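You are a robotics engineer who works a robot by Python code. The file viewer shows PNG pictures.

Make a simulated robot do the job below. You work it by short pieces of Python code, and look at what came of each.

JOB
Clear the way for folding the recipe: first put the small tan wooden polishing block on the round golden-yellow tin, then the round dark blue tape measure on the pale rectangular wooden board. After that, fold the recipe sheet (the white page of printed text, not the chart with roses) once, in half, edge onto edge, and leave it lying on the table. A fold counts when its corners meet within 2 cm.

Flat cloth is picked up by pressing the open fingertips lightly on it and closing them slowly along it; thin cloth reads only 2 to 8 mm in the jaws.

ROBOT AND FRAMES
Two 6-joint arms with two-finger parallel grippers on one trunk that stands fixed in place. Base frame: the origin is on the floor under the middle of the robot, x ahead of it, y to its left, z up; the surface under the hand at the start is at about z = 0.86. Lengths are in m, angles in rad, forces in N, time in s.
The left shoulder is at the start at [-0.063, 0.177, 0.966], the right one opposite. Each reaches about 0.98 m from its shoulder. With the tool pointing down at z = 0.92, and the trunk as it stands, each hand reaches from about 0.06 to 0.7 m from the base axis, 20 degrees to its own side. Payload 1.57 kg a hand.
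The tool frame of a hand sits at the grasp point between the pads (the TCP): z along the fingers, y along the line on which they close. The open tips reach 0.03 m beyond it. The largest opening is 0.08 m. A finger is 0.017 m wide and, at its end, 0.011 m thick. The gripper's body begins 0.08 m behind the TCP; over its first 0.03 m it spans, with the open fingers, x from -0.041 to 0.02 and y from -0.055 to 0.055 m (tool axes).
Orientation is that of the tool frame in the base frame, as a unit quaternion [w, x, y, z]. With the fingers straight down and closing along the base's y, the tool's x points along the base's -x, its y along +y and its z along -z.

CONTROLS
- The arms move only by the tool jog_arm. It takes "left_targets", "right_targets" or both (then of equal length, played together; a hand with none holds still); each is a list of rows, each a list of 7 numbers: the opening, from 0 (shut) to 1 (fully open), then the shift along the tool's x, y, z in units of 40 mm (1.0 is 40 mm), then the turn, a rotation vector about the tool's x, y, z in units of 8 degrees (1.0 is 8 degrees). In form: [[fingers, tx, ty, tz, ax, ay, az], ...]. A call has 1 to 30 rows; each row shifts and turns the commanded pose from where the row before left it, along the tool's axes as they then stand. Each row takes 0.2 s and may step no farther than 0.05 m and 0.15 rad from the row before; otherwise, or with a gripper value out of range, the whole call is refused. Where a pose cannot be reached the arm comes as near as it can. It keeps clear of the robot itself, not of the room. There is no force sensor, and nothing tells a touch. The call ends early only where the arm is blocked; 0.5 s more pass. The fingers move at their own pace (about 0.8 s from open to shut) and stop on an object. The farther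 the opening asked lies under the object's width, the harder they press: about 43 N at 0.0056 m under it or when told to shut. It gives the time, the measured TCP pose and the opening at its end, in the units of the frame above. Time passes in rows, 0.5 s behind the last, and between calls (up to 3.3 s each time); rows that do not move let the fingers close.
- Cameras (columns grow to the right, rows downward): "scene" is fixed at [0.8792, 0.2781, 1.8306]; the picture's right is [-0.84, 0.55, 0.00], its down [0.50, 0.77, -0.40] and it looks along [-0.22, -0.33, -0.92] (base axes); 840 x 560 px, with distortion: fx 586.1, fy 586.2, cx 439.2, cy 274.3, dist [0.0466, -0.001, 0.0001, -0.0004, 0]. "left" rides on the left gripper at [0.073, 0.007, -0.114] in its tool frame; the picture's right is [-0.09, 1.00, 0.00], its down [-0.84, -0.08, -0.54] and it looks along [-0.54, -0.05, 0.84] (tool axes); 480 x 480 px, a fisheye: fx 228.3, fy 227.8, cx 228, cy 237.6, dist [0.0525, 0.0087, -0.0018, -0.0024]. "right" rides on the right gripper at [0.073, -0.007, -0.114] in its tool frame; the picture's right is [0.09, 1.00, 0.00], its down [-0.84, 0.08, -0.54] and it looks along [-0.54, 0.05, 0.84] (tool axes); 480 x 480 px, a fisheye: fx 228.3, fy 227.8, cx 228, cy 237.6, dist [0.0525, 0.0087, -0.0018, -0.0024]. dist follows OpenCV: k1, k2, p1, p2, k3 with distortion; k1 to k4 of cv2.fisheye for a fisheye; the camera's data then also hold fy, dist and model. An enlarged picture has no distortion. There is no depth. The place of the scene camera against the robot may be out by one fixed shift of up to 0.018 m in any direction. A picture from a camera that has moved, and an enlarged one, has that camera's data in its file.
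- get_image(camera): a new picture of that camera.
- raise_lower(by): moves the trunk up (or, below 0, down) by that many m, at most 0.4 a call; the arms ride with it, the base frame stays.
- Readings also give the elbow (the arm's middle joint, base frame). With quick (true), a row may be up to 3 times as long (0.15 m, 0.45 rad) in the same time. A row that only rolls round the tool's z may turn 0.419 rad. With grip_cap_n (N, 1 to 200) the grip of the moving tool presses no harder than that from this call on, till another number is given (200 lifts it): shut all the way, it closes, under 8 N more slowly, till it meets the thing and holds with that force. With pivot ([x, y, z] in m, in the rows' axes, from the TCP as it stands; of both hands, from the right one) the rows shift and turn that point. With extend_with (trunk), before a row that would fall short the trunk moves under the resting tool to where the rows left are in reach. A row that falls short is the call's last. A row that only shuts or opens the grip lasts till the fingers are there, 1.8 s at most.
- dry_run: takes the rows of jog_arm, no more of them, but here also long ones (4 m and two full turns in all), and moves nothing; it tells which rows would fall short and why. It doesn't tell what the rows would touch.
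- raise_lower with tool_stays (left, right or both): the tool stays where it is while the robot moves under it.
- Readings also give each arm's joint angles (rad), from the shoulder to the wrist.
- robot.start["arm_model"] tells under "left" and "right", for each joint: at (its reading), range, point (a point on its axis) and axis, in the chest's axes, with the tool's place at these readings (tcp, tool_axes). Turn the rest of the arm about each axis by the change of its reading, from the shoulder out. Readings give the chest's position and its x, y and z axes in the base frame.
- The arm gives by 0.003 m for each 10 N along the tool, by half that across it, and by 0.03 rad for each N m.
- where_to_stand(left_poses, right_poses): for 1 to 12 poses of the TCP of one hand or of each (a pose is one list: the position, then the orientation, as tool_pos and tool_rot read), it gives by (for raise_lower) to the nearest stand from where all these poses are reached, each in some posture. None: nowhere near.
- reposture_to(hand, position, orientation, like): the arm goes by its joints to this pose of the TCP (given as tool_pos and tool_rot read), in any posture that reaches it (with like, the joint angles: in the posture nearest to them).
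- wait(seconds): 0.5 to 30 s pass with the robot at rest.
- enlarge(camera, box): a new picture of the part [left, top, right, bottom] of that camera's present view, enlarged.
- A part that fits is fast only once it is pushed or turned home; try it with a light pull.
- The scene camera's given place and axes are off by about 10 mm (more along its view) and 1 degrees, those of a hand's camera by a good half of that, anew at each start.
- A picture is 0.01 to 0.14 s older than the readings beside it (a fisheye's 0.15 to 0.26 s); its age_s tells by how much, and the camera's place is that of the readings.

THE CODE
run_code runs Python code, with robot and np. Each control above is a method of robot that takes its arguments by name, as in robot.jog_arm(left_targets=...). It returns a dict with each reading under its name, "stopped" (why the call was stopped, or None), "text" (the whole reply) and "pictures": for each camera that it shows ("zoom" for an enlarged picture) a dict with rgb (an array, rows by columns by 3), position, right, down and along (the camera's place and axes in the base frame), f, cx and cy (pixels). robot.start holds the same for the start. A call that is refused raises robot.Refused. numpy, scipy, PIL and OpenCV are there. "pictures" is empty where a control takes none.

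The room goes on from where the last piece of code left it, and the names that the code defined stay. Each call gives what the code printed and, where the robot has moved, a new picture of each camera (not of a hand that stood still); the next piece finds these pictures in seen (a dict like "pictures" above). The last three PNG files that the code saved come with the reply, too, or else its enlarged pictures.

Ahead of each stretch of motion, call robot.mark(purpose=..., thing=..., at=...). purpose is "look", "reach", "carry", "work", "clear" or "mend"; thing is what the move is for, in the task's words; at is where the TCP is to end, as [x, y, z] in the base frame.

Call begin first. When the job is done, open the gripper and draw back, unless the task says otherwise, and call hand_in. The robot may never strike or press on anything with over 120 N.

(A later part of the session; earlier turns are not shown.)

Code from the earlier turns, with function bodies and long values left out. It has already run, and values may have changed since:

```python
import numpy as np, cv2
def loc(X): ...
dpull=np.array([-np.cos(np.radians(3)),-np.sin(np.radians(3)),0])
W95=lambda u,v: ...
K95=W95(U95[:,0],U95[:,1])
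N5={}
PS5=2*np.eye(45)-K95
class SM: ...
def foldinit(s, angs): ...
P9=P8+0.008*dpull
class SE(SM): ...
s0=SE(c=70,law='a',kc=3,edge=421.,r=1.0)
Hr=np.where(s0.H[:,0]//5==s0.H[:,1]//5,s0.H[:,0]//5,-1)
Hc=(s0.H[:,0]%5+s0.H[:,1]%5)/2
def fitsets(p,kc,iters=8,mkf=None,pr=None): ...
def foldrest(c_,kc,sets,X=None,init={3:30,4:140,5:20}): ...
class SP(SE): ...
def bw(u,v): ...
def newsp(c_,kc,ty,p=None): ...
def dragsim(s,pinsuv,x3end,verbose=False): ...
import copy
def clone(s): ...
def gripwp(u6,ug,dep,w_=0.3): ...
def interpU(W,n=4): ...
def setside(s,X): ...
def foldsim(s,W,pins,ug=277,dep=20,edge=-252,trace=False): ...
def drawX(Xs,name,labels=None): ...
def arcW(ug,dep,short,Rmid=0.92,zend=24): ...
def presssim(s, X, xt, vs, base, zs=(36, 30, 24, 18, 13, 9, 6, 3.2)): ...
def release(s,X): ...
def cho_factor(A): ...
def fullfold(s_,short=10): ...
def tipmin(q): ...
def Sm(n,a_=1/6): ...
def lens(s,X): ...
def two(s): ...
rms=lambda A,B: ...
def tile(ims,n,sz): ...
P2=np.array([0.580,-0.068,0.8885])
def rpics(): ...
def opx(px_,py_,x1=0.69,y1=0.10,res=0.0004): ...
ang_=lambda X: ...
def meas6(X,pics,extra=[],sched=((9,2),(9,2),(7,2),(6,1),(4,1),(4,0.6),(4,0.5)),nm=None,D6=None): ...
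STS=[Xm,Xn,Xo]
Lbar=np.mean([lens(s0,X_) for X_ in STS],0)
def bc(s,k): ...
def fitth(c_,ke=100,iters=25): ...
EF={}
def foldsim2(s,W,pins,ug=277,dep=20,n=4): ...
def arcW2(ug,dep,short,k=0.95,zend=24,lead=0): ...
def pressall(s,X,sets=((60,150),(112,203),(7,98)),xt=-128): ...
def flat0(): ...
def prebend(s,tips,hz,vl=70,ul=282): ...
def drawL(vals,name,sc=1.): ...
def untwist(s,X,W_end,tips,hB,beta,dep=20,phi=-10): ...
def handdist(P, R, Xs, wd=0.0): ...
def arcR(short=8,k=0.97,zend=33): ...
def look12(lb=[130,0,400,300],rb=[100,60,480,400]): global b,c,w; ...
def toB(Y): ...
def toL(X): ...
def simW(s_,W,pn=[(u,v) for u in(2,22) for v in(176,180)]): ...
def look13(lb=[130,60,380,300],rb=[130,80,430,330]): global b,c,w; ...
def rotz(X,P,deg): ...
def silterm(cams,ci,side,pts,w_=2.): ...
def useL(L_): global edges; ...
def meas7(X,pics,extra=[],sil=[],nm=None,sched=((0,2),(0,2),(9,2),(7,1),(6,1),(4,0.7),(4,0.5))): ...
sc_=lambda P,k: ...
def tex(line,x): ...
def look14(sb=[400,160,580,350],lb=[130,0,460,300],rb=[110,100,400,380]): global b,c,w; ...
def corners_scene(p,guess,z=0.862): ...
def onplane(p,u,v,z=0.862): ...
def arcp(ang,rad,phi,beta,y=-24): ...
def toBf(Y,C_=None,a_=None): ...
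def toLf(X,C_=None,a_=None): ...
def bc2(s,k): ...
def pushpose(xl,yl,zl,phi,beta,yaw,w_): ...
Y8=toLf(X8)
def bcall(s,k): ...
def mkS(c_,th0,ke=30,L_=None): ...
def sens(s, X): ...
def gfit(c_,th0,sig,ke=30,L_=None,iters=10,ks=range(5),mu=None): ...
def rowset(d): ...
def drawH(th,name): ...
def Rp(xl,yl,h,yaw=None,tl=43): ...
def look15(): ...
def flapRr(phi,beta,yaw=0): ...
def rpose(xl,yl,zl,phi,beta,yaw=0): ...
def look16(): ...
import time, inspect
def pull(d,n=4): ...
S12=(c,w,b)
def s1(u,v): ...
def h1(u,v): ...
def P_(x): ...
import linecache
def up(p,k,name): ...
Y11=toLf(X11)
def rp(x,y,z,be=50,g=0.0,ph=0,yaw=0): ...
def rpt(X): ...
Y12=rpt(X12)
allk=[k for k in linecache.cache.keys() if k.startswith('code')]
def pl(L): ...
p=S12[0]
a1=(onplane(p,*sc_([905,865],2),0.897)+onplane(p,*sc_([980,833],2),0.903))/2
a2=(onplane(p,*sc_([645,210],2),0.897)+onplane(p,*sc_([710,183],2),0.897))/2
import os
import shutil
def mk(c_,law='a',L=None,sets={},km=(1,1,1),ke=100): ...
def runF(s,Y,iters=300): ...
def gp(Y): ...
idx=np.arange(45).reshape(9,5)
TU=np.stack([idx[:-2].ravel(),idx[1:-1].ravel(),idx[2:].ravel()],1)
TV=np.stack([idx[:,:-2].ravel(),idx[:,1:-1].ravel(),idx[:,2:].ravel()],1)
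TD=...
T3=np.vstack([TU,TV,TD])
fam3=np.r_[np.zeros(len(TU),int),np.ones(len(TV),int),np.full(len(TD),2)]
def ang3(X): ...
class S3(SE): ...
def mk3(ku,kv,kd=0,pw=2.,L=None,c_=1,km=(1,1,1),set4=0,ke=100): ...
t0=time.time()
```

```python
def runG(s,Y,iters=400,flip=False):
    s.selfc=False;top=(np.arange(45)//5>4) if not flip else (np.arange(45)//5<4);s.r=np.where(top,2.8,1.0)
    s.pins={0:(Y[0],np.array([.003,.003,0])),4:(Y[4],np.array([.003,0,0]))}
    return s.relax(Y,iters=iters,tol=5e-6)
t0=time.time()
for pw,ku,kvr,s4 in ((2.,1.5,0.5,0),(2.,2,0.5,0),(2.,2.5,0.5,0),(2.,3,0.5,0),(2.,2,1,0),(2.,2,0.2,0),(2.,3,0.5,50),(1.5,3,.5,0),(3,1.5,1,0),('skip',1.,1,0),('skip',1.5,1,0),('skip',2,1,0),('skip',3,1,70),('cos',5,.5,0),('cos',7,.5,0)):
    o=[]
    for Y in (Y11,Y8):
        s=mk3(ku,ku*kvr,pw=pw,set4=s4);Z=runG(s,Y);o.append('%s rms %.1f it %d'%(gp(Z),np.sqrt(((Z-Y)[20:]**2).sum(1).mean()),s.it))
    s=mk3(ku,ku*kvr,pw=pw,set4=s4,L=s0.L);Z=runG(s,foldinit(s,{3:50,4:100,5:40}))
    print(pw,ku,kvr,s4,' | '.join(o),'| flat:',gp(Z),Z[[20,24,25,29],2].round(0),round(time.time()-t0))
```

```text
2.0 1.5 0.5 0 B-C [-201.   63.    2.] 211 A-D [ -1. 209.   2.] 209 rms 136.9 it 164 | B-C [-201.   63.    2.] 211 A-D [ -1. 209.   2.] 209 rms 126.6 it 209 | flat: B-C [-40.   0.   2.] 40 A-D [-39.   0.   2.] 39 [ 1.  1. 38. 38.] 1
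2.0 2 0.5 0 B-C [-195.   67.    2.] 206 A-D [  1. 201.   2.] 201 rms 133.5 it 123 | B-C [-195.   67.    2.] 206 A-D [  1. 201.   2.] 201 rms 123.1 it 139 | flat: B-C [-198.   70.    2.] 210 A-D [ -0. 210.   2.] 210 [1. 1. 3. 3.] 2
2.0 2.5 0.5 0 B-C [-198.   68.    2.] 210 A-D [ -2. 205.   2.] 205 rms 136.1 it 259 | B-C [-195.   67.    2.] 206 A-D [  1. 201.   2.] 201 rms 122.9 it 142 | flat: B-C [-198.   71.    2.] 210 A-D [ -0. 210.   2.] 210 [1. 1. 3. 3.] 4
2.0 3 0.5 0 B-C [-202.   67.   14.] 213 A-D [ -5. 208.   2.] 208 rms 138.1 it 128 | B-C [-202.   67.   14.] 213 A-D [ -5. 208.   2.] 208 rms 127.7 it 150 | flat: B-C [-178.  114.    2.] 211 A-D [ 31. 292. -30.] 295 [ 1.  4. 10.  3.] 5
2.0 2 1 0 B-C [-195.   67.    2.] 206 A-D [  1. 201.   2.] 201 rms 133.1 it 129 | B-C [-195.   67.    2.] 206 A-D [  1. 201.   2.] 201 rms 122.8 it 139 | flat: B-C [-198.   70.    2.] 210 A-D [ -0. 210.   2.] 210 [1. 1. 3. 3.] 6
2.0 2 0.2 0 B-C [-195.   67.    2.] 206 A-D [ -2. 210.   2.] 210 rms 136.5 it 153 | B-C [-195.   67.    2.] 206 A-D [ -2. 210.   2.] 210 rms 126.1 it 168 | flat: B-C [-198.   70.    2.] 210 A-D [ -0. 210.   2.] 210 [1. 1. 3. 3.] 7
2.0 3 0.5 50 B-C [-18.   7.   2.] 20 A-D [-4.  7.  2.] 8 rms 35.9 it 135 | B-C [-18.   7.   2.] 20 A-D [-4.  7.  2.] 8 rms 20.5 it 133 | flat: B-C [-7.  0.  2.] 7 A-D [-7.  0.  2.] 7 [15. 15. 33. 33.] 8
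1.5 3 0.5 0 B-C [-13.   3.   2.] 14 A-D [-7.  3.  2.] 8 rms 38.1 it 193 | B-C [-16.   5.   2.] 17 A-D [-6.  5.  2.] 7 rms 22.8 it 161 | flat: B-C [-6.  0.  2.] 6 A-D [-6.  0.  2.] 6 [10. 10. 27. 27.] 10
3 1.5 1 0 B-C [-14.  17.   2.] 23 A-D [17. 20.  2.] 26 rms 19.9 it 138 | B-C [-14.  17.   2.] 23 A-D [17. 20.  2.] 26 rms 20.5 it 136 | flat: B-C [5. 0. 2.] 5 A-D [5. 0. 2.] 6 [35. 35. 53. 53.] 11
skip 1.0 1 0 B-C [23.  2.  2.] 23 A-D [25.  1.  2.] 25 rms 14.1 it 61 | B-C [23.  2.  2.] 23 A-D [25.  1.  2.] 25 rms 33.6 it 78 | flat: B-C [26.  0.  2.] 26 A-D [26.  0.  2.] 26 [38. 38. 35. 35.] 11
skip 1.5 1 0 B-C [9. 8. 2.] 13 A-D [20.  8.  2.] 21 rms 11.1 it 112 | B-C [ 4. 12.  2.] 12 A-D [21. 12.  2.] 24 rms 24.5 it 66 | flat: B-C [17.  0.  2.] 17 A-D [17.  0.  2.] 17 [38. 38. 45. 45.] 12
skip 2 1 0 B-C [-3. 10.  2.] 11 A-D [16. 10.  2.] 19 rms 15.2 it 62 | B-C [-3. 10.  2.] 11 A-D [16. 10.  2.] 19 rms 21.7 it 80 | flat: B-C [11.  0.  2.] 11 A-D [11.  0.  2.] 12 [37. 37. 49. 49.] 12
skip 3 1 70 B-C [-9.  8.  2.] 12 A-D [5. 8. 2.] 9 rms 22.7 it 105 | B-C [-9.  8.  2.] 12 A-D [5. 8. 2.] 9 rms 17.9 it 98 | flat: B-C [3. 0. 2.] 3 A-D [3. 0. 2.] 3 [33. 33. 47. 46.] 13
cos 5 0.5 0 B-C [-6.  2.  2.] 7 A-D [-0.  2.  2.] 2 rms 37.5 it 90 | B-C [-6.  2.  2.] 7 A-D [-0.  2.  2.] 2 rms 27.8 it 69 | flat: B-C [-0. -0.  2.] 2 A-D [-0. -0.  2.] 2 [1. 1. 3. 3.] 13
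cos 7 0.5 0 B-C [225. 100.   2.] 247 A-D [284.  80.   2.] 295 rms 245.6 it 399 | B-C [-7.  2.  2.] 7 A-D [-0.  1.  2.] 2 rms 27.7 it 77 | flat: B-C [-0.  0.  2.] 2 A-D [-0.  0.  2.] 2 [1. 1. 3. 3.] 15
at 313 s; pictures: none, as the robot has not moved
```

```python
from scipy.linalg import cho_factor,cho_solve
EE=s0.E.copy();L0e=s0.L.copy();Un=s0.U.copy()
SK=T3[:,[0,2]];L0s=np.linalg.norm(Un[SK[:,0]]-Un[SK[:,1]],axis=1)
# other diagonal (shear springs) 
SH=np.stack([idx[:-1,:-1].ravel(),idx[1:,1:].ravel()],1);L0h=np.linalg.norm(Un[SH[:,0]]-Un[SH[:,1]],axis=1)
emap={tuple(sorted(e)):i for i,e in enumerate(EE.tolist())}
def sumL(L):
    o=np.zeros(len(T3))
    for m,(a,b_,c_) in enumerate(T3.tolist()):
        for p,q in ((a,b_),(b_,c_)):
            k=tuple(sorted((p,q)));o[m]+=L[emap[k]] if k in emap else np.linalg.norm(Un[p]-Un[q])
    return o
def bidx(I): ii=(I[:,:,None]*3+np.arange(3)).reshape(len(I),-1);return ii,(ii[:,:,None]*135+ii[:,None,:]).ravel()
PA=np.vstack([EE,SK,SH]);PAi,PAh=bidx(PA);HHn=s0.H.copy();HHi,HHh=bidx(HHn);T3i,T3h=bidx(T3);famH=np.select([np.abs(HHn[:,0]-HHn[:,1])==1,np.abs(HHn[:,0]-HHn[:,1])==5],[0,1],2)
def crs(a,b_): return np.stack([a[:,1]*b_[:,2]-a[:,2]*b_[:,1],a[:,2]*b_[:,0]-a[:,0]*b_[:,2],a[:,0]*b_[:,1]-a[:,1]*b_[:,0]],1)
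def dih(X):
    x0,x1,x2,x3=[X[HHn[:,k]] for k in range(4)];e=x1-x0;n1=crs(e,x2-x0);n2=crs(x3-x0,e);le=np.sqrt((e*e).sum(1))
    th=np.arctan2(-(crs(n1,n2)*e).sum(1)/le,(n1*n2).sum(1));a1=n1/(n1*n1).sum(1)[:,None];a2=n2/(n2*n2).sum(1)[:,None];eh=e/le[:,None]
    d=lambda v:(v*eh).sum(1)[:,None]
    return th,np.concatenate([d(x2-x1)*a1+d(x3-x1)*a2,-d(x2-x0)*a1-d(x3-x0)*a2,le[:,None]*a1,le[:,None]*a2],1)
class FM:
    def __init__(s,L=None,ke=1.,ks=(0,0,0),Ls=None,ksh=0.,kh=(0,0,0),th0=None,klap=0.,hlaw='a',mass='u'):
        s.L=np.r_[(Lbar if L is None else L),(L0s if Ls is None else Ls),L0h];s.k=np.r_[np.full(len(EE),ke),np.array(ks)[fam3],np.full(len(SH),ksh)]
        s.kh=np.array(kh,float)[famH];s.th0=np.zeros(len(HHn)) if th0 is None else th0;s.hlaw=hlaw
        s.Q=None
        if klap:
            K=np.zeros((len(HHn),45));K[np.arange(len(HHn))[:,None],HHn]=s0.K;s.Q=klap*K.T@K;s.Q3=np.kron(s.Q,np.eye(3))
        m=np.ones((9,5))
        if mass=='a': m[[0,-1]]*=.5;m[:,[0,-1]]*=.5
        s.m=m.ravel()/m.sum();s.fl=np.ones(45);s.edge=None;s.W=np.zeros((0,45));s.P=np.zeros((0,3));s.w=np.zeros((0,3));s.ext=np.zeros((45,3));s.extra=None
    def pin(s,lst):
        s.W=np.array([l[0] for l in lst]);s.P=np.array([l[1] for l in lst],float);s.w=np.array([l[2] for l in lst],float);s.Hp=sum(np.kron(np.outer(W,W),np.diag(w)) for W,w in zip(s.W,s.w))
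    def ev(s,X,hess=False):
        d=X[PA[:,0]]-X[PA[:,1]];l=np.sqrt((d*d).sum(1));u=d/l[:,None];e=l-s.L;f=s.k*e;En=0.5*f@e;g=f[:,None]*u
        G=np.bincount(PAi.ravel(),np.hstack([g,-g]).ravel(),135);H=None
        if hess:
            t=np.maximum(f/l,0);B=(s.k-t)[:,None,None]*u[:,:,None]*u[:,None,:]+t[:,None,None]*np.eye(3);B=np.concatenate([np.concatenate([B,-B],2),np.concatenate([-B,B],2)],1);H=np.bincount(PAh,B.ravel(),135*135).reshape(135,135)
        if s.kh.any():
            th,J=dih(X);t=(th-s.th0+np.pi*0.8)%(2*np.pi)-np.pi*0.8
            f0,f1,f2=(0.5*t*t,t,1.) if s.hlaw=='a' else (1-np.cos(t),np.sin(t),np.maximum(np.cos(t),.2))
            En+=s.kh@f0;G+=np.bincount(HHi.ravel(),((s.kh*f1)[:,None]*J).ravel(),135)
            if hess: H+=np.bincount(HHh,((s.kh*f2)[:,None,None]*J[:,:,None]*J[:,None,:]).ravel(),135*135).reshape(135,135)
        G=G.reshape(45,3)
        if s.Q is not None:
            q=s.Q@X;En+=0.5*(q*X).sum();G+=q
            if hess: H+=s.Q3
        En+=s.m@X[:,2]-(s.ext*X).sum();G[:,2]+=s.m;G-=s.ext;pen=np.minimum(X[:,2]-s.fl,0);kt=0.3
        if s.edge is not None:
            pen=pen*(X[:,0]>s.edge)*(X[:,2]>-8);x0=X[EE[:,0],0]-s.edge;x1=X[EE[:,1],0]-s.edge
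            for k in np.where(x0*x1<0)[0]:
                i,j=EE[k];t=x0[k]/(x0[k]-x1[k]);z=(1-t)*X[i,2]+t*X[j,2]-1
                if z<0:
                    sl=(X[j,2]-X[i,2])/(x1[k]-x0[k]);g=np.zeros((45,3));g[i]=(1-t)*np.array([-sl,0,1]);g[j]=t*np.array([-sl,0,1]);En+=0.5*kt*z*z;G+=kt*z*g
                    if hess: ii=np.r_[3*i:3*i+3,3*j:3*j+3];gg=g.ravel()[ii];H[np.ix_(ii,ii)]+=kt*np.outer(gg,gg)
        En+=0.5*kt*pen@pen;G[:,2]+=kt*pen
        if hess: H[np.arange(2,135,3),np.arange(2,135,3)]+=kt*(pen<0)
        if len(s.W):
            d=s.W@X-s.P;En+=0.5*(s.w*d*d).sum();G+=s.W.T@(s.w*d)
            if hess: H+=s.Hp
        if s.extra: En,G,H=s.extra(X,En,G,H)
        return En,G,H
    def relax(s,X,iters=200,tol=2e-5,maxstep=5.):
        lam=1e-3;X=X.copy();ne=len(EE)
        for it in range(iters):
            En,G,H=s.ev(X,True)
            if np.abs(G).max()<tol: break
            ok=False
            for tr in range(8):
                Cf=cho_factor(H+lam*np.eye(135),check_finite=False);st=-cho_solve(Cf,G.ravel(),check_finite=False).reshape(-1,3);mx=np.abs(st).max()
                if mx>maxstep: st*=maxstep/mx
                Xn=X+st;d0=X[EE[:,0]]-X[EE[:,1]];u=d0/np.sqrt((d0*d0).sum(1))[:,None];d1=Xn[EE[:,0]]-Xn[EE[:,1]];e2=np.sqrt((d1*d1).sum(1))-(d1*u).sum(1);g=(s.k[:ne]*e2)[:,None]*u
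                Xn=Xn-cho_solve(Cf,np.bincount(PAi[:ne].ravel(),np.hstack([g,-g]).ravel(),135),check_finite=False).reshape(-1,3)
                E1=s.ev(Xn)[0]
                if E1<En: ok=True;break
                lam*=4
            if not ok: break
            X=Xn;lam=max(lam/3,1e-6)
            if En-E1<1e-7: break
        s.it=it;s.En=En;return X
I45=np.eye(45);TOP=np.arange(45)//5>4;DS=K95@PS5
DATA={'S3':Y11,'Y8':Y8,'push':Y12,'m':STS[0],'n':STS[1],'o':STS[2]}
def setbc(s,nm):
    Y=DATA[nm];s.edge=None;s.fl=np.ones(45)
    if nm in('S3','Y8','push'):
        s.fl=np.where(TOP,2.8,1.);l=[(I45[0],Y[0],[.003,.003,0]),(I45[4],Y[4],[.003,0,0])]
        if nm=='push': W=0.7*I45[44]+0.3*I45[43];l=[(I45[0],Y[0],[.3,.3,0]),(I45[4],Y[4],[.3,0,0]),(W,W@Y,[.3,.02,.02])]
    else:
        s.edge=421.
        if nm=='m': l=[(I45[40],Y[40],[.003,.003,1]),(I45[41],Y[41],[.003,.003,1]),(I45[0],Y[0],[.003,.003,0]),(I45[17],Y[17],[.003,.003,0])]
        else: l=[(bw(u,v),np.r_[(bw(u,v)@Y)[:2],1.],[.05,.05,1]) for u in (79,93) for v in (59,150)]
    s.pin(l)
def evalm(s,names=DATA,pr=False):
    o=[];Zs={}
    for nm in names:
        setbc(s,nm);Z=s.relax(DATA[nm],iters=120);Zs[nm]=Z;o.append(np.sqrt(((DS@(Z-DATA[nm]))**2).sum(1).mean()))
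    if pr: print(np.round(o,1),*[gp(Zs[n]) for n in ('S3','Y8','push') if n in Zs],sep=' | ')
    return np.array(o),Zs
def prist(s):
    q=copy.copy(s);q.L=np.r_[L0e,L0s-s.dset,L0h];Y=foldinit(s0,{3:60,4:90,5:45});q.edge=None;q.fl=np.where(TOP,2.8,1.);q.pin([(I45[0],Y[0],[.003,.003,0]),(I45[4],Y[4],[.003,0,0])]);return q.relax(Y)
def mkF(ku,kvr=1,kdr=0,al=0,sets={},**kw):
    ds=np.zeros(len(T3))
    for row,a_ in sets.items(): ds[(fam3==0)&(T3[:,1]//5==row)]=74.25*(1-np.cos(np.radians(a_)/2))
    k=4*ku/37.125**2;L=kw.get('L',Lbar);s=FM(ks=(k,k*kvr,k*kdr),Ls=L0s+al*(sumL(L)-L0s)-ds,**kw);s.dset=ds;return s
t0=time.time()
for kw in (dict(ku=1.5),dict(ku=1.5,al=1),dict(ku=2.5),dict(ku=2.5,al=1),dict(ku=1.,kh=(.5,.5,.5)),dict(ku=1.,kh=(1,1,1)),dict(ku=1.,klap=1),dict(ku=1.,klap=2),dict(ku=0.7,kdr=1),dict(ku=3,sets={4:70})):
    s=mkF(**kw);print(kw,end=' ');evalm(s,pr=True);Z=prist(s);print('     pristine',gp(Z),Z[[20,24,25,29],2].round(0),round(time.time()-t0))
print(gp(Y11),gp(Y8),gp(Y12))
```

```text
{'ku': 1.5} [ 8.4 18.1 11.2 18.5 68.5 13.3] | B-C [ 5. 11.  2.] 12 A-D [21. 11.  2.] 23 | B-C [ 5. 11.  2.] 12 A-D [21. 11.  2.] 23 | B-C [-6. 13.  2.] 14 A-D [14. 14. 12.] 23
     pristine B-C [18. -0.  2.] 18 A-D [18. -0.  2.] 18 [38. 38. 44. 45.] 0
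{'ku': 1.5, 'al': 1} [ 8.  19.1 11.1 17.9 69.1 13.3] | B-C [11.  8.  2.] 13 A-D [20.  7.  2.] 21 | B-C [11.  8.  2.] 13 A-D [20.  7.  2.] 21 | B-C [-6. 13.  2.] 14 A-D [14. 15. 12.] 23
     pristine B-C [18. -0.  2.] 18 A-D [18. -0.  2.] 18 [38. 38. 44. 45.] 0
{'ku': 2.5} [14.4 14.4 13.6 18.3 66.9 12.9] | B-C [-11.  11.   2.] 16 A-D [11. 12.  2.] 17 | B-C [-13.  13.   2.] 19 A-D [13. 15.  2.] 20 | B-C [-18.  14.   2.] 23 A-D [14. 17. 10.] 24
     pristine B-C [ 4. -1.  2.] 4 A-D [ 3. -1.  2.] 4 [36. 36. 54. 54.] 1
{'ku': 2.5, 'al': 1} [13.8 14.4 13.1 18.3 67.6 12.9] | B-C [-9. 10.  2.] 14 A-D [11. 11.  2.] 16 | B-C [-12.  13.   2.] 18 A-D [14. 14.  2.] 20 | B-C [-16.  14.   2.] 22 A-D [14. 17. 10.] 24
     pristine B-C [ 4. -1.  2.] 4 A-D [ 3. -1.  2.] 4 [36. 36. 54. 54.] 1
{'ku': 1.0, 'kh': (0.5, 0.5, 0.5)} [88.9 84.9 10.6 17.3 68.2 15.7] | B-C [-143.   87.    2.] 168 A-D [ 37. 192.   2.] 195 | B-C [-143.   87.    2.] 168 A-D [ 37. 192.   2.] 195 | B-C [-7. 15.  2.] 16 A-D [14. 16. 11.] 24
     pristine B-C [-144.   95.    2.] 173 A-D [ 42. 207.   2.] 211 [ 1. 15.  3.  3.] 1
{'ku': 1.0, 'kh': (1, 1, 1)} [80.5 78.6 11.  16.8 67.  14.3] | B-C [-165.   62.    5.] 176 A-D [  1. 143.   2.] 143 | B-C [-189.   56.   13.] 198 A-D [-19. 145.   2.] 146 | B-C [-10.  17.   2.] 20 A-D [14. 18.  9.] 25
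     pristine B-C [-142.   89.    2.] 168 A-D [ 36. 188.   2.] 192 [ 1. 31.  4. 10.] 2
{'ku': 1.0, 'klap': 1} [53.6 54.2 10.5 16.6 66.2 13.4] | B-C [-94.  63.   2.] 113 A-D [ 28. 102.   2.] 106 | B-C [-127.   56.    5.] 139 A-D [  3. 102.   2.] 102 | B-C [-10.  17.   2.] 20 A-D [14. 18.  8.] 24
     pristine B-C [-92.  69.   2.] 115 A-D [ 36. 112.   2.] 117 [ 1. 49. 31. 34.] 3
{'ku': 1.0, 'klap': 2} [65.3 53.9 14.5 16.3 62.5 11.3] | B-C [-121.   43.   14.] 129 A-D [-27.  65.   2.] 70 | B-C [-125.   42.   16.] 133 A-D [-33.  64.   2.] 72 | B-C [-21.  19.   2.] 28 A-D [15. 21.  9.] 28
     pristine B-C [-110.   47.    7.] 120 A-D [-11.  72.   2.] 73 [ 1. 41. 15. 57.] 3
{'ku': 0.7, 'kdr': 1} [11.3 26.3 10.7 17.8 69.8 13. ] | B-C [27.  1.  2.] 27 A-D [27. -0.  2.] 27 | B-C [27.  1.  2.] 27 A-D [27. -0.  2.] 27 | B-C [-0. 12.  2.] 12 A-D [13. 13. 12.] 22
     pristine B-C [30. -0.  2.] 30 A-D [30. -0.  2.] 30 [38. 38. 31. 31.] 3
{'ku': 3, 'sets': {4: 70}} [16.7 12.9 10.3 18.1 69.7 12.8] | B-C [-11.   9.   2.] 15 A-D [ 7. 10.  2.] 12 | B-C [-12.   9.   2.] 15 A-D [ 7. 10.  2.] 12 | B-C [-13.  15.   2.] 20 A-D [14. 17.  9.] 24
     pristine B-C [ 3. -1.  2.] 4 A-D [ 3. -1.  2.] 3 [33. 33. 46. 46.] 4
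B-C [18.  5.  3.] 19 A-D [29. 14. 10.] 34 B-C [-6.  5.  0.] 8 A-D [12. 17. 45.] 49 B-C [ 6.  4. 16.] 17 A-D [14. 14. 12.] 23
at 313 s; pictures: none, as the robot has not moved
```

```python
for c_ in (70,85,100,150): print(c_,EF[c_].rows())
def rows(A):
    A=np.degrees(A);o=''
    for r_ in range(1,8): k=np.where(Hr==r_)[0];k=k[np.argsort(Hc[k])];o+=' v%d %3.0f'%(r_,A[k].mean())
    return o+' | diag rows '+' '.join('%3.0f'%A[(famH==2)&(HHn[:,:2].min(1)//5==r_)].mean() for r_ in range(8))+' | col rms %.0f'%np.sqrt((A[famH==1]**2).mean())
wH_=s0.w.copy()
def mkH(c_,th0=None,fr=(1,1,1),**kw):
    s=FM(**kw);s.kh=c_**3/(297*210)*wH_*np.array(fr)[famH];s.th0=np.zeros(len(HHn)) if th0 is None else th0.copy();return s
def fit0(c_,names,iters=20,**kw):
    TH={n:dih(DATA[n])[0] for n in names};s=mkH(c_,np.mean(list(TH.values()),0),**kw);Zs={n:DATA[n] for n in names}
    for it in range(iters):
        for n in names: setbc(s,n);Zs[n]=s.relax(Zs[n],iters=60)
        s.th0=s.th0+0.9*np.mean([TH[n]-dih(Zs[n])[0] for n in names],0)
    return s,Zs
for nm in DATA: print(nm,rows(dih(DATA[nm])[0]))
for c_ in (60,70,85,100,130):
    print('c',c_)
    for names in (['m','n','o'],['Y8'],['S3'],['S3','push']):
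        s,Zs=fit0(c_,names);print('  ',names,rows(s.th0),end='  ');print(evalm(s)[0].round(1))
```

```text
70  v1[  8   5 -10 -10] v2[10 15 10 -2] v3[34 25 38 33] v4[53 50 63 67] v5[51 41  5  9] v6[-12   5  -5  -1] v7[ 2 22 22 13] other 45
85  v1[  2   1 -11 -10] v2[ 6 12  7 -3] v3[25 17 28 23] v4[37 30 41 44] v5[35 28 -5 -2] v6[-21  -1  -9  -6] v7[-2 21 20 12] other 38
100  v1[  0  -1 -12 -10] v2[ 4  9  5 -5] v3[20 11 22 16] v4[27 20 29 33] v5[ 26  21 -10  -8] v6[-26  -4 -11  -9] v7[-3 20 19 11] other 33
150  v1[  0  -2 -11 -10] v2[ 2  7  4 -7] v3[13  4 11  6] v4[15  7 14 19] v5[ 16  14 -17 -15] v6[-31  -7 -14 -12] v7[-5 20 18  9] other 28
S3  v1   0 v2   7 v3  69 v4 102 v5  15 v6 -22 v7   4 | diag rows   0  -0   2   6   6   5   3 -13 | col rms 13
Y8  v1   0 v2   6 v3  33 v4 120 v5  26 v6  -4 v7   9 | diag rows   1  -0   0   4   9  -9  -4 -13 | col rms 14
push  v1   2 v2   5 v3  41 v4 131 v5   3 v6 -14 v7  -0 | diag rows   1   1  -1   8   8   5   6 -10 | col rms 18
m  v1  -8 v2  -2 v3   7 v4   9 v5  -3 v6 -13 v7  14 | diag rows   2  -1  -4  -3  -2 -10  -8  -7 | col rms 11
n  v1  -6 v2   3 v3   2 v4   8 v5  -5 v6 -22 v7   9 | diag rows   2   1   0  -2  -4 -12  -4  -1 | col rms 10
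o  v1  -5 v2   2 v3   3 v4   9 v5  -1 v6 -16 v7   7 | diag rows   1   1   0  -1  -1  -9  -4   2 | col rms 12
c 60
   ['m', 'n', 'o']  v1  -2 v2   9 v3  40 v4  79 v5  39 v6   3 v7  17 | diag rows  -4  -8  -3  13  23   9   7   6 | col rms 23  [28.3 20.6 11.2  5.2 18.   1.7]
   ['Y8']  v1  12 v2  42 v3  25 v4  82 v5  18 v6   1 v7  17 | diag rows   7  10   8  -1  -8 -23 -15 -24 | col rms 18  [21.   4.2  7.2 20.8 37.3 11.5]
   ['S3']  v1  12 v2  36 v3  60 v4  79 v5   8 v6 -21 v7   4 | diag rows   4   5  -2  -1   3   7   7 -17 | col rms 19  [ 6.4 25.1  5.9  6.7 36.6  6.9]
   ['S3', 'push']  v1  12 v2  36 v3  48 v4  80 v5  -8 v6 -23 v7  -4 | diag rows   4   4 -12  -7  10  17  18  -6 | col rms 20  [ 9.6 27.7  4.   9.2 37.6 11.9]
c 70
   ['m', 'n', 'o']  v1  -3 v2   7 v3  31 v4  56 v5  25 v6  -4 v7  15 | diag rows  -2  -4  -2  10  15   3   3   4 | col rms 20  [29.9 22.8 13.9  4.2 13.5  1.6]
   ['Y8']  v1   8 v2  28 v3  23 v4  90 v5  16 v6  -4 v7  13 | diag rows   5   7   6  -1  -4 -19 -11 -20 | col rms 16  [20.8  3.6  7.3 19.8 19.5 23.4]
   ['S3']  v1   8 v2  24 v3  59 v4  87 v5  10 v6 -22 v7   4 | diag rows   3   2  -2   1   4   6   6 -16 | col rms 17  [ 1.9 19.   5.7 12.4 10.1 10.4]
   ['S3', 'push']  v1   8 v2  24 v3  46 v4  89 v5  -5 v6 -24 v7  -3 | diag rows   3   2 -10  -3   9  13  14  -7 | col rms 18  [ 4.7 17.2  2.3 14.9 15.5 11.4]
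c 85
   ['m', 'n', 'o']  v1  -5 v2   5 v3  21 v4  37 v5  13 v6 -10 v7  13 | diag rows  -0  -2  -1   6   9  -2  -0   1 | col rms 16  [29.9 26.2 18.   3.9  9.1  1.5]
   ['Y8']  v1   4 v2  18 v3  25 v4 100 v5  19 v6  -5 v7  10 | diag rows   3   3   2   0   0 -15  -9 -17 | col rms 15  [ 19.7   1.7   7.4  48.4 134.1 135.2]
   ['S3']  v1   5 v2  15 v3  62 v4  92 v5  11 v6 -23 v7   4 | diag rows   2   1  -2   2   5   6   5 -15 | col rms 16  [  1.9  19.    6.4  61.  145.2 147. ]
   ['S3', 'push']  v1   5 v2  15 v3  48 v4  97 v5  -2 v6 -22 v7  -1 | diag rows   2   1  -6   1   6   7   8 -10 | col rms 17  [  5.4  16.5   2.7  42.6 141.7 143.6]
c 100
   ['m', 'n', 'o']  v1  -5 v2   3 v3  16 v4  26 v5   7 v6 -13 v7  12 | diag rows   0  -1  -1   4   5  -5  -2   0 | col rms 14  [149.6 136.5  24.7   4.3   6.5   1.6]
   ['Y8']  v1   3 v2  12 v3  27 v4 107 v5  21 v6  -5 v7  10 | diag rows   2   2   1   1   3 -13  -7 -16 | col rms 14  [ 19.7   1.5   7.6  80.7 134.3 135.3]
   ['S3']  v1   3 v2  11 v3  63 v4  95 v5  11 v6 -23 v7   3 | diag rows   1  -0  -1   3   5   5   4 -14 | col rms 15  [  1.8  19.1   7.   78.  145.4 147.2]
   ['S3', 'push']  v1   3 v2  11 v3  49 v4 102 v5   0 v6 -22 v7   0 | diag rows   1   1  -3   3   5   5   5 -11 | col rms 17  [  5.8  16.    3.1  73.5 141.7 143.5]
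c 130
   ['m', 'n', 'o']  v1  -6 v2   2 v3  10 v4  16 v5   1 v6 -15 v7  11 | diag rows   1  -0  -1   1   1  -8  -4  -1 | col rms 12  [149.6 136.5  39.1   5.5   3.8   1.9]
   ['Y8']  v1   1 v2   8 v3  29 v4 112 v5  22 v6  -5 v7   9 | diag rows   2   0  -0   2   6 -11  -5 -14 | col rms 14  [ 19.7   1.4   8.  101.2 134.5 135.5]
   ['S3']  v1   1 v2   7 v3  65 v4  97 v5  12 v6 -23 v7   3 | diag rows   0  -1  -1   4   5   5   4 -14 | col rms 15  [  1.8  19.1   7.1  97.2 145.7 147.5]
   ['S3', 'push']  v1   2 v2   7 v3  50 v4 107 v5   3 v6 -21 v7   1 | diag rows   1   0  -2   5   4   3   4 -12 | col rms 16  [  6.4  15.4   3.6  93.2 141.7 143.5]
at 313 s; pictures: none, as the robot has not moved
```

```python
NH=len(HHn);NE=len(EE)
class GM(FM):
    """FM + 3-node quadratic angle springs + tether"""
    k3=None;teth=None
    def ev(s,X,hess=False):
        En,G,H=FM.ev(s,X,hess)
        if s.k3 is not None:
            d,n,J=ang3(X);th=2*np.arcsin(np.clip(n/2,0,0.99999));k=s.k3;u=d/n[:,None];dt=1/np.maximum(np.cos(th/2),0.02);En+=0.5*k@(th*th);Jf=J.transpose(0,2,1,3).reshape(-1,3,9)
            G+=np.bincount(T3i.ravel(),((k*th*dt)[:,None]*(u[:,:,None]*Jf).sum(1)).ravel(),135).reshape(45,3)
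            if hess:
                kt=k*th*dt/n;Km=kt[:,None,None]*np.eye(3)+(k*dt*dt-kt)[:,None,None]*u[:,:,None]*u[:,None,:];H+=np.bincount(T3h,(Jf.transpose(0,2,1)@Km@Jf).ravel(),135*135).reshape(135,135)
        if s.teth is not None:
            Y,kp=s.teth;d=X-Y;En+=0.5*kp*(d*d).sum();G+=kp*d
            if hess: H[np.arange(135),np.arange(135)]+=kp
        return En,G,H
# parameter vector: 0-2 log hinge k (row,col,diag); 3-4 log 3-node k (u,v); 5-6 log skip k(u,v); 7..13 row sets; then hinge deviations; then dL
NG=14
def build(p):
    s=GM(L=Lbar+p[NG+NH:],ke=0.5,ks=(4*np.exp(p[5])/37.1**2,4*np.exp(p[6])/37.1**2,0));s.L[NE:NE+len(T3)]=sumL(s.L[:NE]);s.kh=np.exp(p[:3])[famH]
    s.th0=p[NG:NG+NH]+np.where(Hr>0,p[7+np.clip(Hr,1,7)-1],0);s.k3=np.r_[np.exp(p[3:5]),0][fam3];return s
def dGdp(s,X,p):
    D=np.zeros((135,len(p)));G0=s.ev(X)[1].ravel()
    for i in range(7): q=p.copy();q[i]+=1e-4;s2=build(q);s2.__dict__.update({k:s.__dict__[k] for k in('fl','edge','W','P','w','Hp','teth') if k in s.__dict__});D[:,i]=(s2.ev(X)[1].ravel()-G0)/1e-4
    th,J=dih(X);Dh=np.zeros((135,NH));Dh[HHi,np.arange(NH)[:,None]]=-s.kh[:,None]*J;D[:,NG:NG+NH]=Dh
    for r_ in range(1,8): D[:,6+r_]=Dh[:,Hr==r_].sum(1)
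    d=X[EE[:,0]]-X[EE[:,1]];u=d/np.linalg.norm(d,axis=1)[:,None];De=np.zeros((135,NE));De[PAi[:NE],np.arange(NE)[:,None]]=-s.k[:NE,None]*np.hstack([u,-u]);D[:,NG+NH:]=De
    return D
def trueH(s,X):
    G0=s.ev(X)[1].ravel();H=np.zeros((135,135));x=X.ravel()
    for i in range(135): y=x.copy();y[i]+=1e-5;H[:,i]=(s.ev(y.reshape(45,3))[1].ravel()-G0)/1e-5
    return (H+H.T)/2
rowi=np.arange(45)//5;coli=np.arange(45)%5
def wts(nm):
    w=np.ones((45,3))
    if nm in('S3','Y8','push'):
        inner=(coli>0)&(coli<4)&(rowi>3)&(rowi<8);w[inner]=0.35;w[(coli>0)&(coli<4)&(rowi==8)]=0.6;w[(coli>0)&(coli<4)&(rowi<3)]=0.3;w[[40,44]]=1.5
    else: w[:,:2]=0.3;w[(rowi>6)&(coli>2)]*=0.5
    return (w/1.5).ravel()
DS3=np.kron(DS,np.eye(3))
def jfit(p,sig,names,kaps,Zs=None,pm=None,vb=True):
    pm=p.copy() if pm is None else pm;free=sig>0;Zs=Zs or {n:DATA[n].copy() for n in names};lam=1.
    def sim(p,kp,Zs):
        s=build(p);o={};c_=[]
        for n in names: setbc(s,n);s.teth=(DATA[n],kp);o[n]=s.relax(Zs[n],iters=80,tol=5e-6);c_.append(((wts(n)*(DS@(o[n]-DATA[n])).ravel())**2).sum())
        return o,np.array(c_),(((p-pm)[free]/sig[free])**2).sum()
    for kp in kaps:
        Zs,c0,r0=sim(p,kp,Zs);s=build(p);A=np.eye(free.sum());g=(p-pm)[free]/sig[free]
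        for n in names:
            setbc(s,n);s.teth=(DATA[n],kp);w_,V=np.linalg.eigh(trueH(s,Zs[n]));w_=np.maximum(np.abs(w_),2e-5);J=-(wts(n)[:,None]*DS3)@(V@((V.T@dGdp(s,Zs[n],p)[:,free])/w_[:,None]))*sig[free];r_=wts(n)*(DS@(Zs[n]-DATA[n])).ravel();A+=J.T@J;g=g+J.T@r_
        for tr in range(7):
            q=p.copy();q[free]-=np.linalg.solve(A+lam*np.eye(len(A)),g)*sig[free];Z2,c1,r1=sim(q,kp,Zs)
            if c1.sum()+r1<c0.sum()+r0: p,Zs,c0,r0=q,Z2,c1,r1;lam=max(lam/4,0.05);break
            lam*=6
    if vb: print('kp',kp,'cost',c0.round(0),'prior %.0f'%r0,'kh',np.exp(p[:3]).round(1),'k3',np.exp(p[3:5]).round(2),'skip',np.exp(p[5:7]).round(2),'sets',np.degrees(p[7:14]).round(0),'dev rms %.0f'%np.degrees(p[NG:NG+NH].std()))
    return p,Zs
p0=np.zeros(NG+NH+NE);p0[:7]=np.log([3.5,2.5,8,0.3,0.3,0.1,0.1])
def sg(rowset=0,dev=0,dl=0.3): return np.r_[np.ones(7)*1.0,np.full(7,np.radians(rowset)),np.full(NH,np.radians(dev)),np.full(NE,dl)]
t0=time.time();JF={}
for key,sig in (('A',sg()),('B',sg(30)),('C',sg(30,10))):
    p,Zs=jfit(p0,sig,list(DATA),[3e-3]*3+[1e-3]*3,pm=p0);p,Zs=jfit(p,sig,list(DATA),[3e-4]*4,Zs,pm=p0);JF[key]=(p,Zs,sig);evalm(build(p),pr=True);print(key,time.time()-t0)
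```

```text
kp 0.001 cost [ 254.  968.  607.  897. 2014.  346.] prior 544 kh [0.1 1.9 0.2] k3 [2.1 0. ] skip [0.  1.1] sets [0. 0. 0. 0. 0. 0. 0.] dev rms 0
kp 0.0003 cost [ 543. 2501.  921. 1132. 2601.  402.] prior 2243 kh [0.  0.2 0.5] k3 [3.  0.1] skip [0.  9.5] sets [0. 0. 0. 0. 0. 0. 0.] dev rms 0
[77.7 17.4 10.9 20.4 31.9  8.5] | B-C [-126.   83.   16.] 152 A-D [ 32. 164.   2.] 167 | B-C [16.  1.  2.] 16 A-D [18.  5.  2.] 19 | B-C [-3. 10.  2.] 11 A-D [14. 14.  7.] 21
A 6.990395545959473
kp 0.001 cost [246. 582. 328. 251. 385. 236.] prior 244 kh [4.1 0.3 2.6] k3 [3.8 0.1] skip [0.  0.1] sets [-15.  26.  37. 130.   3. -32.  36.] dev rms 0
kp 0.0003 cost [ 482. 2016.  521.  345.  839.  351.] prior 250 kh [4.4 0.2 3.4] k3 [4.  0.1] skip [0.  0.1] sets [-17.  29.  42. 134.   4. -24.  35.] dev rms 0
[19.7 14.7 11.7 10.6 19.2  6.7] | B-C [ 3.  1. 33.] 33 A-D [1. 4. 2.] 5 | B-C [ 3.  1. 33.] 33 A-D [1. 4. 2.] 5 | B-C [ 1. 11. 29.] 31 A-D [14. 14. 11.] 23
B 14.183784246444702
kp 0.001 cost [113. 161. 143.  96.  73.  85.] prior 205 kh [ 3.9  1.2 12.6] k3 [2.2 0.1] skip [0.1 0.1] sets [ -1.  45.  53. 130.  21.  -6.   9.] dev rms 12
kp 0.0003 cost [215. 278. 155. 131. 118. 120.] prior 241 kh [ 3.6  1.1 12.6] k3 [3.  0.1] skip [0.1 0.1] sets [ -3.  50.  59. 152.  28. -13.  16.] dev rms 12
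[ 8.4 10.6  5.1 17.8 62.1 14.7] | B-C [9. 5. 4.] 11 A-D [24. 16. 24.] 38 | B-C [8. 4. 5.] 10 A-D [23. 15. 26.] 38 | B-C [ 3.  6. 14.] 15 A-D [14. 15. 13.] 24
C 20.8972589969635
at 313 s; pictures: none, as the robot has not moved
```

```python
sel=[(25,26),(26,27),(27,28),(30,31),(31,32),(32,33),(35,36),(36,37),(15,20),(16,21),(17,22),(20,25),(21,26),(22,27),(25,30),(26,31),(27,32),(31,36),(21,25),(22,26),(23,27),(26,30),(27,31),(28,32),(31,35),(32,36)]
print('       ',' '.join('%d%d-%d%d'%(a//5,a%5,b_//5,b_%5) for a,b_ in sel))
def ls(nm,X): print('%-7s'%nm,' '.join('%5.1f'%(np.linalg.norm(X[a]-X[b_])-np.linalg.norm(Un[a]-Un[b_])) for a,b_ in sel))
for k in N5: ls(k,np.linalg.solve(PS5,N5[k][0]))
for k in ('Xb','Xc_','Xd','Xe','Xf','Xg','Xh','Xi','X2','X3','X4'):
    X_=globals().get(k)
    if X_ is not None and np.shape(X_)==(45,3): ls(k,X_)
print(dpull, P2,P9)
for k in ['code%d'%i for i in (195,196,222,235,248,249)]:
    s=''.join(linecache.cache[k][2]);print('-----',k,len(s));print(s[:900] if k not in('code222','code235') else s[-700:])
```

```text
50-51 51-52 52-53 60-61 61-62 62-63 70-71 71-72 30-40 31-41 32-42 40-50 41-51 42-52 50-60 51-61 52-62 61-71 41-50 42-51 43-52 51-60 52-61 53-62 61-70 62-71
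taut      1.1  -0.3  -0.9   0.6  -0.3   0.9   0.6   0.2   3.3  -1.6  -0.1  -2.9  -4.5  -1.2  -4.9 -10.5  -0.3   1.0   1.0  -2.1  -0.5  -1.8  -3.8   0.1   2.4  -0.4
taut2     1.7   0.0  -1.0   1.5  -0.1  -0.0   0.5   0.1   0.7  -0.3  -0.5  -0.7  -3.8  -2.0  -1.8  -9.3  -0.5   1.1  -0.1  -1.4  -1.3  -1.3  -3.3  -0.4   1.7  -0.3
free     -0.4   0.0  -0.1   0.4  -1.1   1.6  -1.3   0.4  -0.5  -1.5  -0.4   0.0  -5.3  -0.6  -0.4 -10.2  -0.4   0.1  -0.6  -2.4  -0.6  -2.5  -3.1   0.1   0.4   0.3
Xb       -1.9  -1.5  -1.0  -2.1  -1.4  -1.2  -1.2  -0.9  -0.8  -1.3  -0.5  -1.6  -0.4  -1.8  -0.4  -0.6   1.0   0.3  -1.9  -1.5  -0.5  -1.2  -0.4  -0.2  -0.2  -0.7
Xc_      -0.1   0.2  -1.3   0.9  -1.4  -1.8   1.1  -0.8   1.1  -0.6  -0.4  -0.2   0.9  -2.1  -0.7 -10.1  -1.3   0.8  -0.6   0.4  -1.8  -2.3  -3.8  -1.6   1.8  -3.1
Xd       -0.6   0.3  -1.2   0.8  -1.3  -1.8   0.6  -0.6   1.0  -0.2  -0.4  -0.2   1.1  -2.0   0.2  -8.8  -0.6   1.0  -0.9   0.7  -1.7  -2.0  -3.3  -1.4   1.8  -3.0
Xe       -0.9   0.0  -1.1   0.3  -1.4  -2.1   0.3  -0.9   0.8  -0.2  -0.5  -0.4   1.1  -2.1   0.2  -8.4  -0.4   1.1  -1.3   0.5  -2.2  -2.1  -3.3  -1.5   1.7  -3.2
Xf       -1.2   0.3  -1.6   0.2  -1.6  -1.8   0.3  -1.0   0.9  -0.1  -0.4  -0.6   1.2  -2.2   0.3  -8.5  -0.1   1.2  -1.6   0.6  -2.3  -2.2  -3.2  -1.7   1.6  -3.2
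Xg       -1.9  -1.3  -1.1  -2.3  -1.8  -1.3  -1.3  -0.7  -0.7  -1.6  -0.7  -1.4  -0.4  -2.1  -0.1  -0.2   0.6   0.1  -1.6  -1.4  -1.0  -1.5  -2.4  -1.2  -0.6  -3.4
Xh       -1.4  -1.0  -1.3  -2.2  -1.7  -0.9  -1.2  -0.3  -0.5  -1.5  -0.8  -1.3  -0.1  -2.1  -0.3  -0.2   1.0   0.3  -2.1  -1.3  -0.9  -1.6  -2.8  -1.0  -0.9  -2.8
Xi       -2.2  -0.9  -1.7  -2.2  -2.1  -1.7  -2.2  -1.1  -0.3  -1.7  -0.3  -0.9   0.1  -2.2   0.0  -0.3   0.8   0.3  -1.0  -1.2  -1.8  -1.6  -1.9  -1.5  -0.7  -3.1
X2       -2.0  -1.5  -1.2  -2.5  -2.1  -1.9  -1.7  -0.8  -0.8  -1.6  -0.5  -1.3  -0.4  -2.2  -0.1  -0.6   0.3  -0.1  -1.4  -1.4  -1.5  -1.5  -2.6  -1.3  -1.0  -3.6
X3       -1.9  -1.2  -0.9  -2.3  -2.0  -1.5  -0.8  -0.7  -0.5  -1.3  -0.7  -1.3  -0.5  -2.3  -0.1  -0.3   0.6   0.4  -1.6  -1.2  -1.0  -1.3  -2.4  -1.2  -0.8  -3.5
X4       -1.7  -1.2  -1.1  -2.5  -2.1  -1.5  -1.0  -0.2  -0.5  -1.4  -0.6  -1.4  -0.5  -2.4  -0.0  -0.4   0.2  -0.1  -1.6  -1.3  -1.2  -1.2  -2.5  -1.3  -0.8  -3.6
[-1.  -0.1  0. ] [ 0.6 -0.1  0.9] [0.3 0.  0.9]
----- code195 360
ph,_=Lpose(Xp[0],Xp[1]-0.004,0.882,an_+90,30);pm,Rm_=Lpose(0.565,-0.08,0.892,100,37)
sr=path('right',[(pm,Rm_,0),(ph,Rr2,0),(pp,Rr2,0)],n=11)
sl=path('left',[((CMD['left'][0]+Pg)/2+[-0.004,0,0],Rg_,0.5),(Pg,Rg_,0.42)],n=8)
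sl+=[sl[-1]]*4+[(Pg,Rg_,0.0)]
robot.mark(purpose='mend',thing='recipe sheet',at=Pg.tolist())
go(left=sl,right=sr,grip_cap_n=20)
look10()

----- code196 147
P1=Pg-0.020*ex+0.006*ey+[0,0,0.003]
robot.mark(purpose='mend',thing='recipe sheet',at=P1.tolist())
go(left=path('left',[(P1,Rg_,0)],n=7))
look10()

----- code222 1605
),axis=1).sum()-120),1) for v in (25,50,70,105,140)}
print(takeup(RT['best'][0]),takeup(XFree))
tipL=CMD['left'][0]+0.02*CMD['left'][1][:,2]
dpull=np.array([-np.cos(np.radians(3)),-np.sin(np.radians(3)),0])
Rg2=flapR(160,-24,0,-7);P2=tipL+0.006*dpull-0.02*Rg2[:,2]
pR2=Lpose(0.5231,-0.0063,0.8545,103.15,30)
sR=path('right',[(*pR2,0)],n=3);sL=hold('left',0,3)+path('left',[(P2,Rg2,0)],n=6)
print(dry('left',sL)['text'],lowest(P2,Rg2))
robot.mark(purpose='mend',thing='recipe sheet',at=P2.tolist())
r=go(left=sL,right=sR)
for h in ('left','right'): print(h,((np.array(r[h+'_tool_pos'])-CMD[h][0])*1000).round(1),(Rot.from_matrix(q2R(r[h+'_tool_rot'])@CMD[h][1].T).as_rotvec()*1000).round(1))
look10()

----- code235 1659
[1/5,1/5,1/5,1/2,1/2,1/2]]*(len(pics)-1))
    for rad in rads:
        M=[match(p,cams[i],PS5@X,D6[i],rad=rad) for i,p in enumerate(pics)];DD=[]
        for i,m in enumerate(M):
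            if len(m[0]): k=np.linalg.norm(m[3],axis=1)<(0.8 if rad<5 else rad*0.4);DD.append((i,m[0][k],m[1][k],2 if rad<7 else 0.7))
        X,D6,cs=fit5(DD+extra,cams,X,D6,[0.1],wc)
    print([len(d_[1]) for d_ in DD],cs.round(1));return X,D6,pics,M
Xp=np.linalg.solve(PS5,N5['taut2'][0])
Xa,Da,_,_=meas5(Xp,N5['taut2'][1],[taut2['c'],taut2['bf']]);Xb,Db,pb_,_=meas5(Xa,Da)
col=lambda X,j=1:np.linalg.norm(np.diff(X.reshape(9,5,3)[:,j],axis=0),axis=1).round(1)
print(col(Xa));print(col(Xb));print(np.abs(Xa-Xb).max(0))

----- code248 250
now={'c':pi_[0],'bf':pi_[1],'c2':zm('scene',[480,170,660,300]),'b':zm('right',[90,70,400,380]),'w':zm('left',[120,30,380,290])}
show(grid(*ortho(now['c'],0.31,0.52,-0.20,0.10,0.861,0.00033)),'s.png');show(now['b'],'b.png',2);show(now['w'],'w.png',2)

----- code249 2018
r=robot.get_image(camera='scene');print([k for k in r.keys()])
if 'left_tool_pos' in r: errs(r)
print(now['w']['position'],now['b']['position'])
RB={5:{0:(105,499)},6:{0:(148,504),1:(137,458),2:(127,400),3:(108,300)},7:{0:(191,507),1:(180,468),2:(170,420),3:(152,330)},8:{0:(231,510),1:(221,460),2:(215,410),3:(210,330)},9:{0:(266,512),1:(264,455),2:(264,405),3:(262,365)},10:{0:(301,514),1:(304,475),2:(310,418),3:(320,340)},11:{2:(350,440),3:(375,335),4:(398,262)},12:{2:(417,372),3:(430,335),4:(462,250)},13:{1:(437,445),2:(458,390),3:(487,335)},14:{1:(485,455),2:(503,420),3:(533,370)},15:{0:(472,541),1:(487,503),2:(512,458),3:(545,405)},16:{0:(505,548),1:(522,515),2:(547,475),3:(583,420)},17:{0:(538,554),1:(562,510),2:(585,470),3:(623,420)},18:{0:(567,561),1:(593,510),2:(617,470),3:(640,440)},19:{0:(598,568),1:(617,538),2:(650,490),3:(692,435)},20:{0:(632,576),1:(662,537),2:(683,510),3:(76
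at 313 s; pictures: none, as the robot has not moved
```

```python
def defects(L):
    m={tuple(sorted(e)):l for e,l in zip(EE.tolist(),L)};A=np.zeros(45)
    for f in s0.F.tolist():
        for k in range(3):
            i,j,l=f[k],f[(k+1)%3],f[(k+2)%3];a,b_,c_=m[tuple(sorted((i,j)))],m[tuple(sorted((i,l)))],m[tuple(sorted((j,l)))];A[i]+=np.arccos((a*a+b_*b_-c_*c_)/(2*a*b_))
    return np.degrees(2*np.pi-A).reshape(9,5)[1:-1,1:-1]
print(defects(Lbar).round(1).T)
def hp(X):
    th=np.degrees(dih(X)[0]);ro=np.zeros((8,4));co=np.zeros((8,3));di=np.zeros((8,4))
    for t,(a,b_),f in zip(th,np.sort(HHn[:,:2],1),famH):
        if f==0: ro[a//5,a%5]=t
        elif f==1: co[a//5,a%5-1]=t
        else: di[a//5,b_%5]=t
    n=np.full((8,1),np.nan);print(np.hstack([ro,n,co,n,di])[3:].round(0))
for nm in DATA: print(nm);hp(DATA[nm])
```

```text
[[-0.2  0.1 -0.6  0.2  4.3 -0.9 -2.8]
 [ 0.2  0.5  0.  -0.1 -4.4 -8.2  6.8]
 [-0.1  0.   0.4  2.   1.4 -0.   0.1]]
S3
[[ 69.  65.  70.  72.  nan  -1.  -3.  -5.  nan  -0.   6.   8.  12.]
 [104.  97. 110.  98.  nan  -1. -15.   1.  nan  -3.  24.  -3.   6.]
 [ 22.  16.   5.  16.  nan   1.  -7.  -7.  nan  17. -16.  19.  -0.]
 [-21.   2. -45. -25.  nan -14.  26. -21.  nan  12. -38.  24.  13.]
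 [ 13.  20.  -5. -12.  nan -19.  45. -16.  nan -31.  -7.   4. -21.]]
Y8
[[ 34.  30.  32.  36.  nan   2.  -1.  -3.  nan  -5.   3.   5.  13.]
 [114. 113. 122. 130.  nan  -4. -11. -15.  nan   1.  17.  23.  -6.]
 [ 57.  45.   5.  -1.  nan   2.  16. -10.  nan   3. -26. -15.   3.]
 [-13.  12.  -7.  -6.  nan -15.  28. -11.  nan   4. -37.   5.  14.]
 [  3.  25.  11.  -2.  nan -30.  40.  -2.  nan -11. -14.  -2. -27.]]
push
[[ 38.  33.  41.  51.  nan   0.  -3.  -6.  nan  -3.   9.  12.  15.]
 [130. 123. 134. 136.  nan  -5. -18. -11.  nan   2.  26.  18. -12.]
 [ 20.   9. -20.   1.  nan   0.   3. -27.  nan  13. -18.  14.  11.]
 [-15.   7. -30. -18.  nan -15.  29. -35.  nan   9. -30.  26.  19.]
 [  9.  19.  -9. -21.  nan -23.  50. -27.  nan -18. -10.   4. -17.]]
m
[[ 13.  -1.  13.   5.  nan   2.   3.   7.  nan -15.   8.  -2.  -3.]
 [ 13.   2.   8.  15.  nan  10.  -2.   2.  nan  -6.   6.   5. -11.]
 [ 12.  10. -18. -18.  nan  10.  19.   2.  nan   5. -30. -11.  -4.]
 [-23.  -2. -14. -14.  nan  -4.  26.   1.  nan  -5. -25.  -4.   3.]
 [  5.  20.  19.  10.  nan -15.  29.   8.  nan  -6.  -6.  -8.  -8.]]
n
[[  9.   1.   1.  -2.  nan   9.   1.   8.  nan -10.  -1.   0.   5.]
 [  7.   3.  10.  12.  nan  12.  -4.   7.  nan  -6.   9.   7. -26.]
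 [ 11.   9. -22. -16.  nan  13.  19.   3.  nan   6. -31. -20.  -5.]
 [-41. -16. -19. -14.  nan  -3.  19.  -1.  nan  -0. -23.   1.   5.]
 [ -9.  20.  18.   7.  nan -24.  21.   7.  nan  12.  -1.  -9.  -7.]]
o
[[  9.   1.   2.  -1.  nan   7.   0.   7.  nan -10.  -0.   1.   5.]
 [ 11.   3.   8.  15.  nan  12.  -3.   2.  nan -10.   6.  13. -15.]
 [ 16.  15. -19. -18.  nan  12.  22.   1.  nan   6. -28. -13.  -2.]
 [-33.  -5. -14. -13.  nan  -7.  26.   1.  nan   5. -23.  -1.   1.]
 [-12.  17.  16.   8.  nan -28.  29.   6.  nan  13.  -3.  -8.   7.]]
at 313 s; pictures: none, as the robot has not moved
```

```python
KE=8.
def build(p):
    s=GM(L=Lbar+p[NG+NH:],ke=KE,ks=(4*np.exp(p[5])/37.1**2,4*np.exp(p[6])/37.1**2,0));s.L[NE:NE+len(T3)]=sumL(s.L[:NE]);s.kh=np.exp(p[:3])[famH]
    s.th0=p[NG:NG+NH]+np.where(Hr>0,p[7+np.clip(Hr,1,7)-1],0);s.k3=np.r_[np.exp(p[3:5]),0][fam3];return s
def trueH(s,X):
    H=np.zeros((135,135));x=X.ravel()
    for i in range(135): y=x.copy();y[i]+=1e-4;g1=s.ev(y.reshape(45,3))[1].ravel();y[i]-=2e-4;H[:,i]=(g1-s.ev(y.reshape(45,3))[1].ravel())/2e-4
    return (H+H.T)/2
t0=time.time()
for key,sig,names in (('A',sg(),list(DATA)),('B',sg(30),list(DATA)),('Af',sg(),['S3','Y8','push']),('Bf',sg(30),['S3','Y8','push'])):
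    p,Zs=jfit(p0,sig,names,[3e-3]*3+[1e-3]*3,pm=p0);p,Zs=jfit(p,sig,names,[3e-4]*3+[1e-4]*2,Zs,pm=p0);JF[key]=(p,Zs,sig);evalm(build(p),pr=True);print(key,time.time()-t0)
```

```text
kp 0.001 cost [246. 656. 532. 373. 236. 135.] prior 105 kh [0.1 9.6 5.5] k3 [2.5 0.1] skip [0.  0.1] sets [0. 0. 0. 0. 0. 0. 0.] dev rms 0
kp 0.0001 cost [ 379. 2995.  752.  389.  303.  122.] prior 108 kh [ 0.1 11.3  8.7] k3 [2.6 0.1] skip [0.  0.1] sets [0. 0. 0. 0. 0. 0. 0.] dev rms 0
[ 7.2 46.   9.4  4.6  5.1  3. ] | B-C [12.  4.  2.] 12 A-D [18.  8.  2.] 20 | B-C [-75.   1.   2.] 75 A-D [-71.   2.  20.] 74 | B-C [-2.  7.  2.] 7 A-D [14. 13.  0.] 19
A 19.292125701904297
kp 0.001 cost [291. 294. 536.  75. 147. 111.] prior 115 kh [2.2 3.9 8.7] k3 [4.1 0.1] skip [0.1 0.1] sets [  9.  23.  13. 146. -51.  -4.  26.] dev rms 0
kp 0.0001 cost [240. 253. 458.  67. 134. 154.] prior 126 kh [ 3.7  5.1 13.5] k3 [3.6 0.1] skip [0.  0.1] sets [-16.  17.  13. 125. -44.   0.  48.] dev rms 0
[12.3 11.8  6.4  2.3  2.9  3.6] | B-C [3. 4. 2.] 5 A-D [20. 14. 27.] 37 | B-C [-17.   7.   3.] 18 A-D [-7.  7. 10.] 14 | B-C [-1.  5.  2.] 5 A-D [14. 13. 11.] 22
B 41.19488286972046
kp 0.001 cost [174. 782. 357.] prior 117 kh [0.1 0.4 2.3] k3 [1.5 0. ] skip [0.  0.1] sets [0. 0. 0. 0. 0. 0. 0.] dev rms 0
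kp 0.0001 cost [ 256. 2424.  437.] prior 98 kh [0.2 0.1 1.8] k3 [1.2 0.1] skip [0.  0.1] sets [0. 0. 0. 0. 0. 0. 0.] dev rms 0
[17.1 11.4  6.5 13.4 41.4  9. ] | B-C [44.  4.  2.] 44 A-D [53. 16.  2.] 55 | B-C [3. 7. 2.] 8 A-D [18. 19.  2.] 26 | B-C [3. 3. 2.] 5 A-D [15. 15.  9.] 23
Af 48.436359167099
kp 0.001 cost [152. 323. 155.] prior 131 kh [1.8 0.1 2.1] k3 [3.6 0. ] skip [0.  0.1] sets [-10.  19.  12. 172. -48. -72. 138.] dev rms 0
kp 0.0001 cost [647. 740. 392.] prior 135 kh [2.1 0.1 2.3] k3 [4.6 0. ] skip [0.  0.1] sets [-11.  14.   9. 178. -44. -62. 144.] dev rms 0
[10.1  5.8 10.  15.7 65.4  9.5] | B-C [12. 10. 16.] 22 A-D [20. 21.  2.] 29 | B-C [1. 4. 7.] 8 A-D [16. 18. 22.] 33 | B-C [10.  4. 35.] 37 A-D [13. 19.  2.] 23
Bf 58.63026690483093
at 313 s; pictures: none, as the robot has not moved
```

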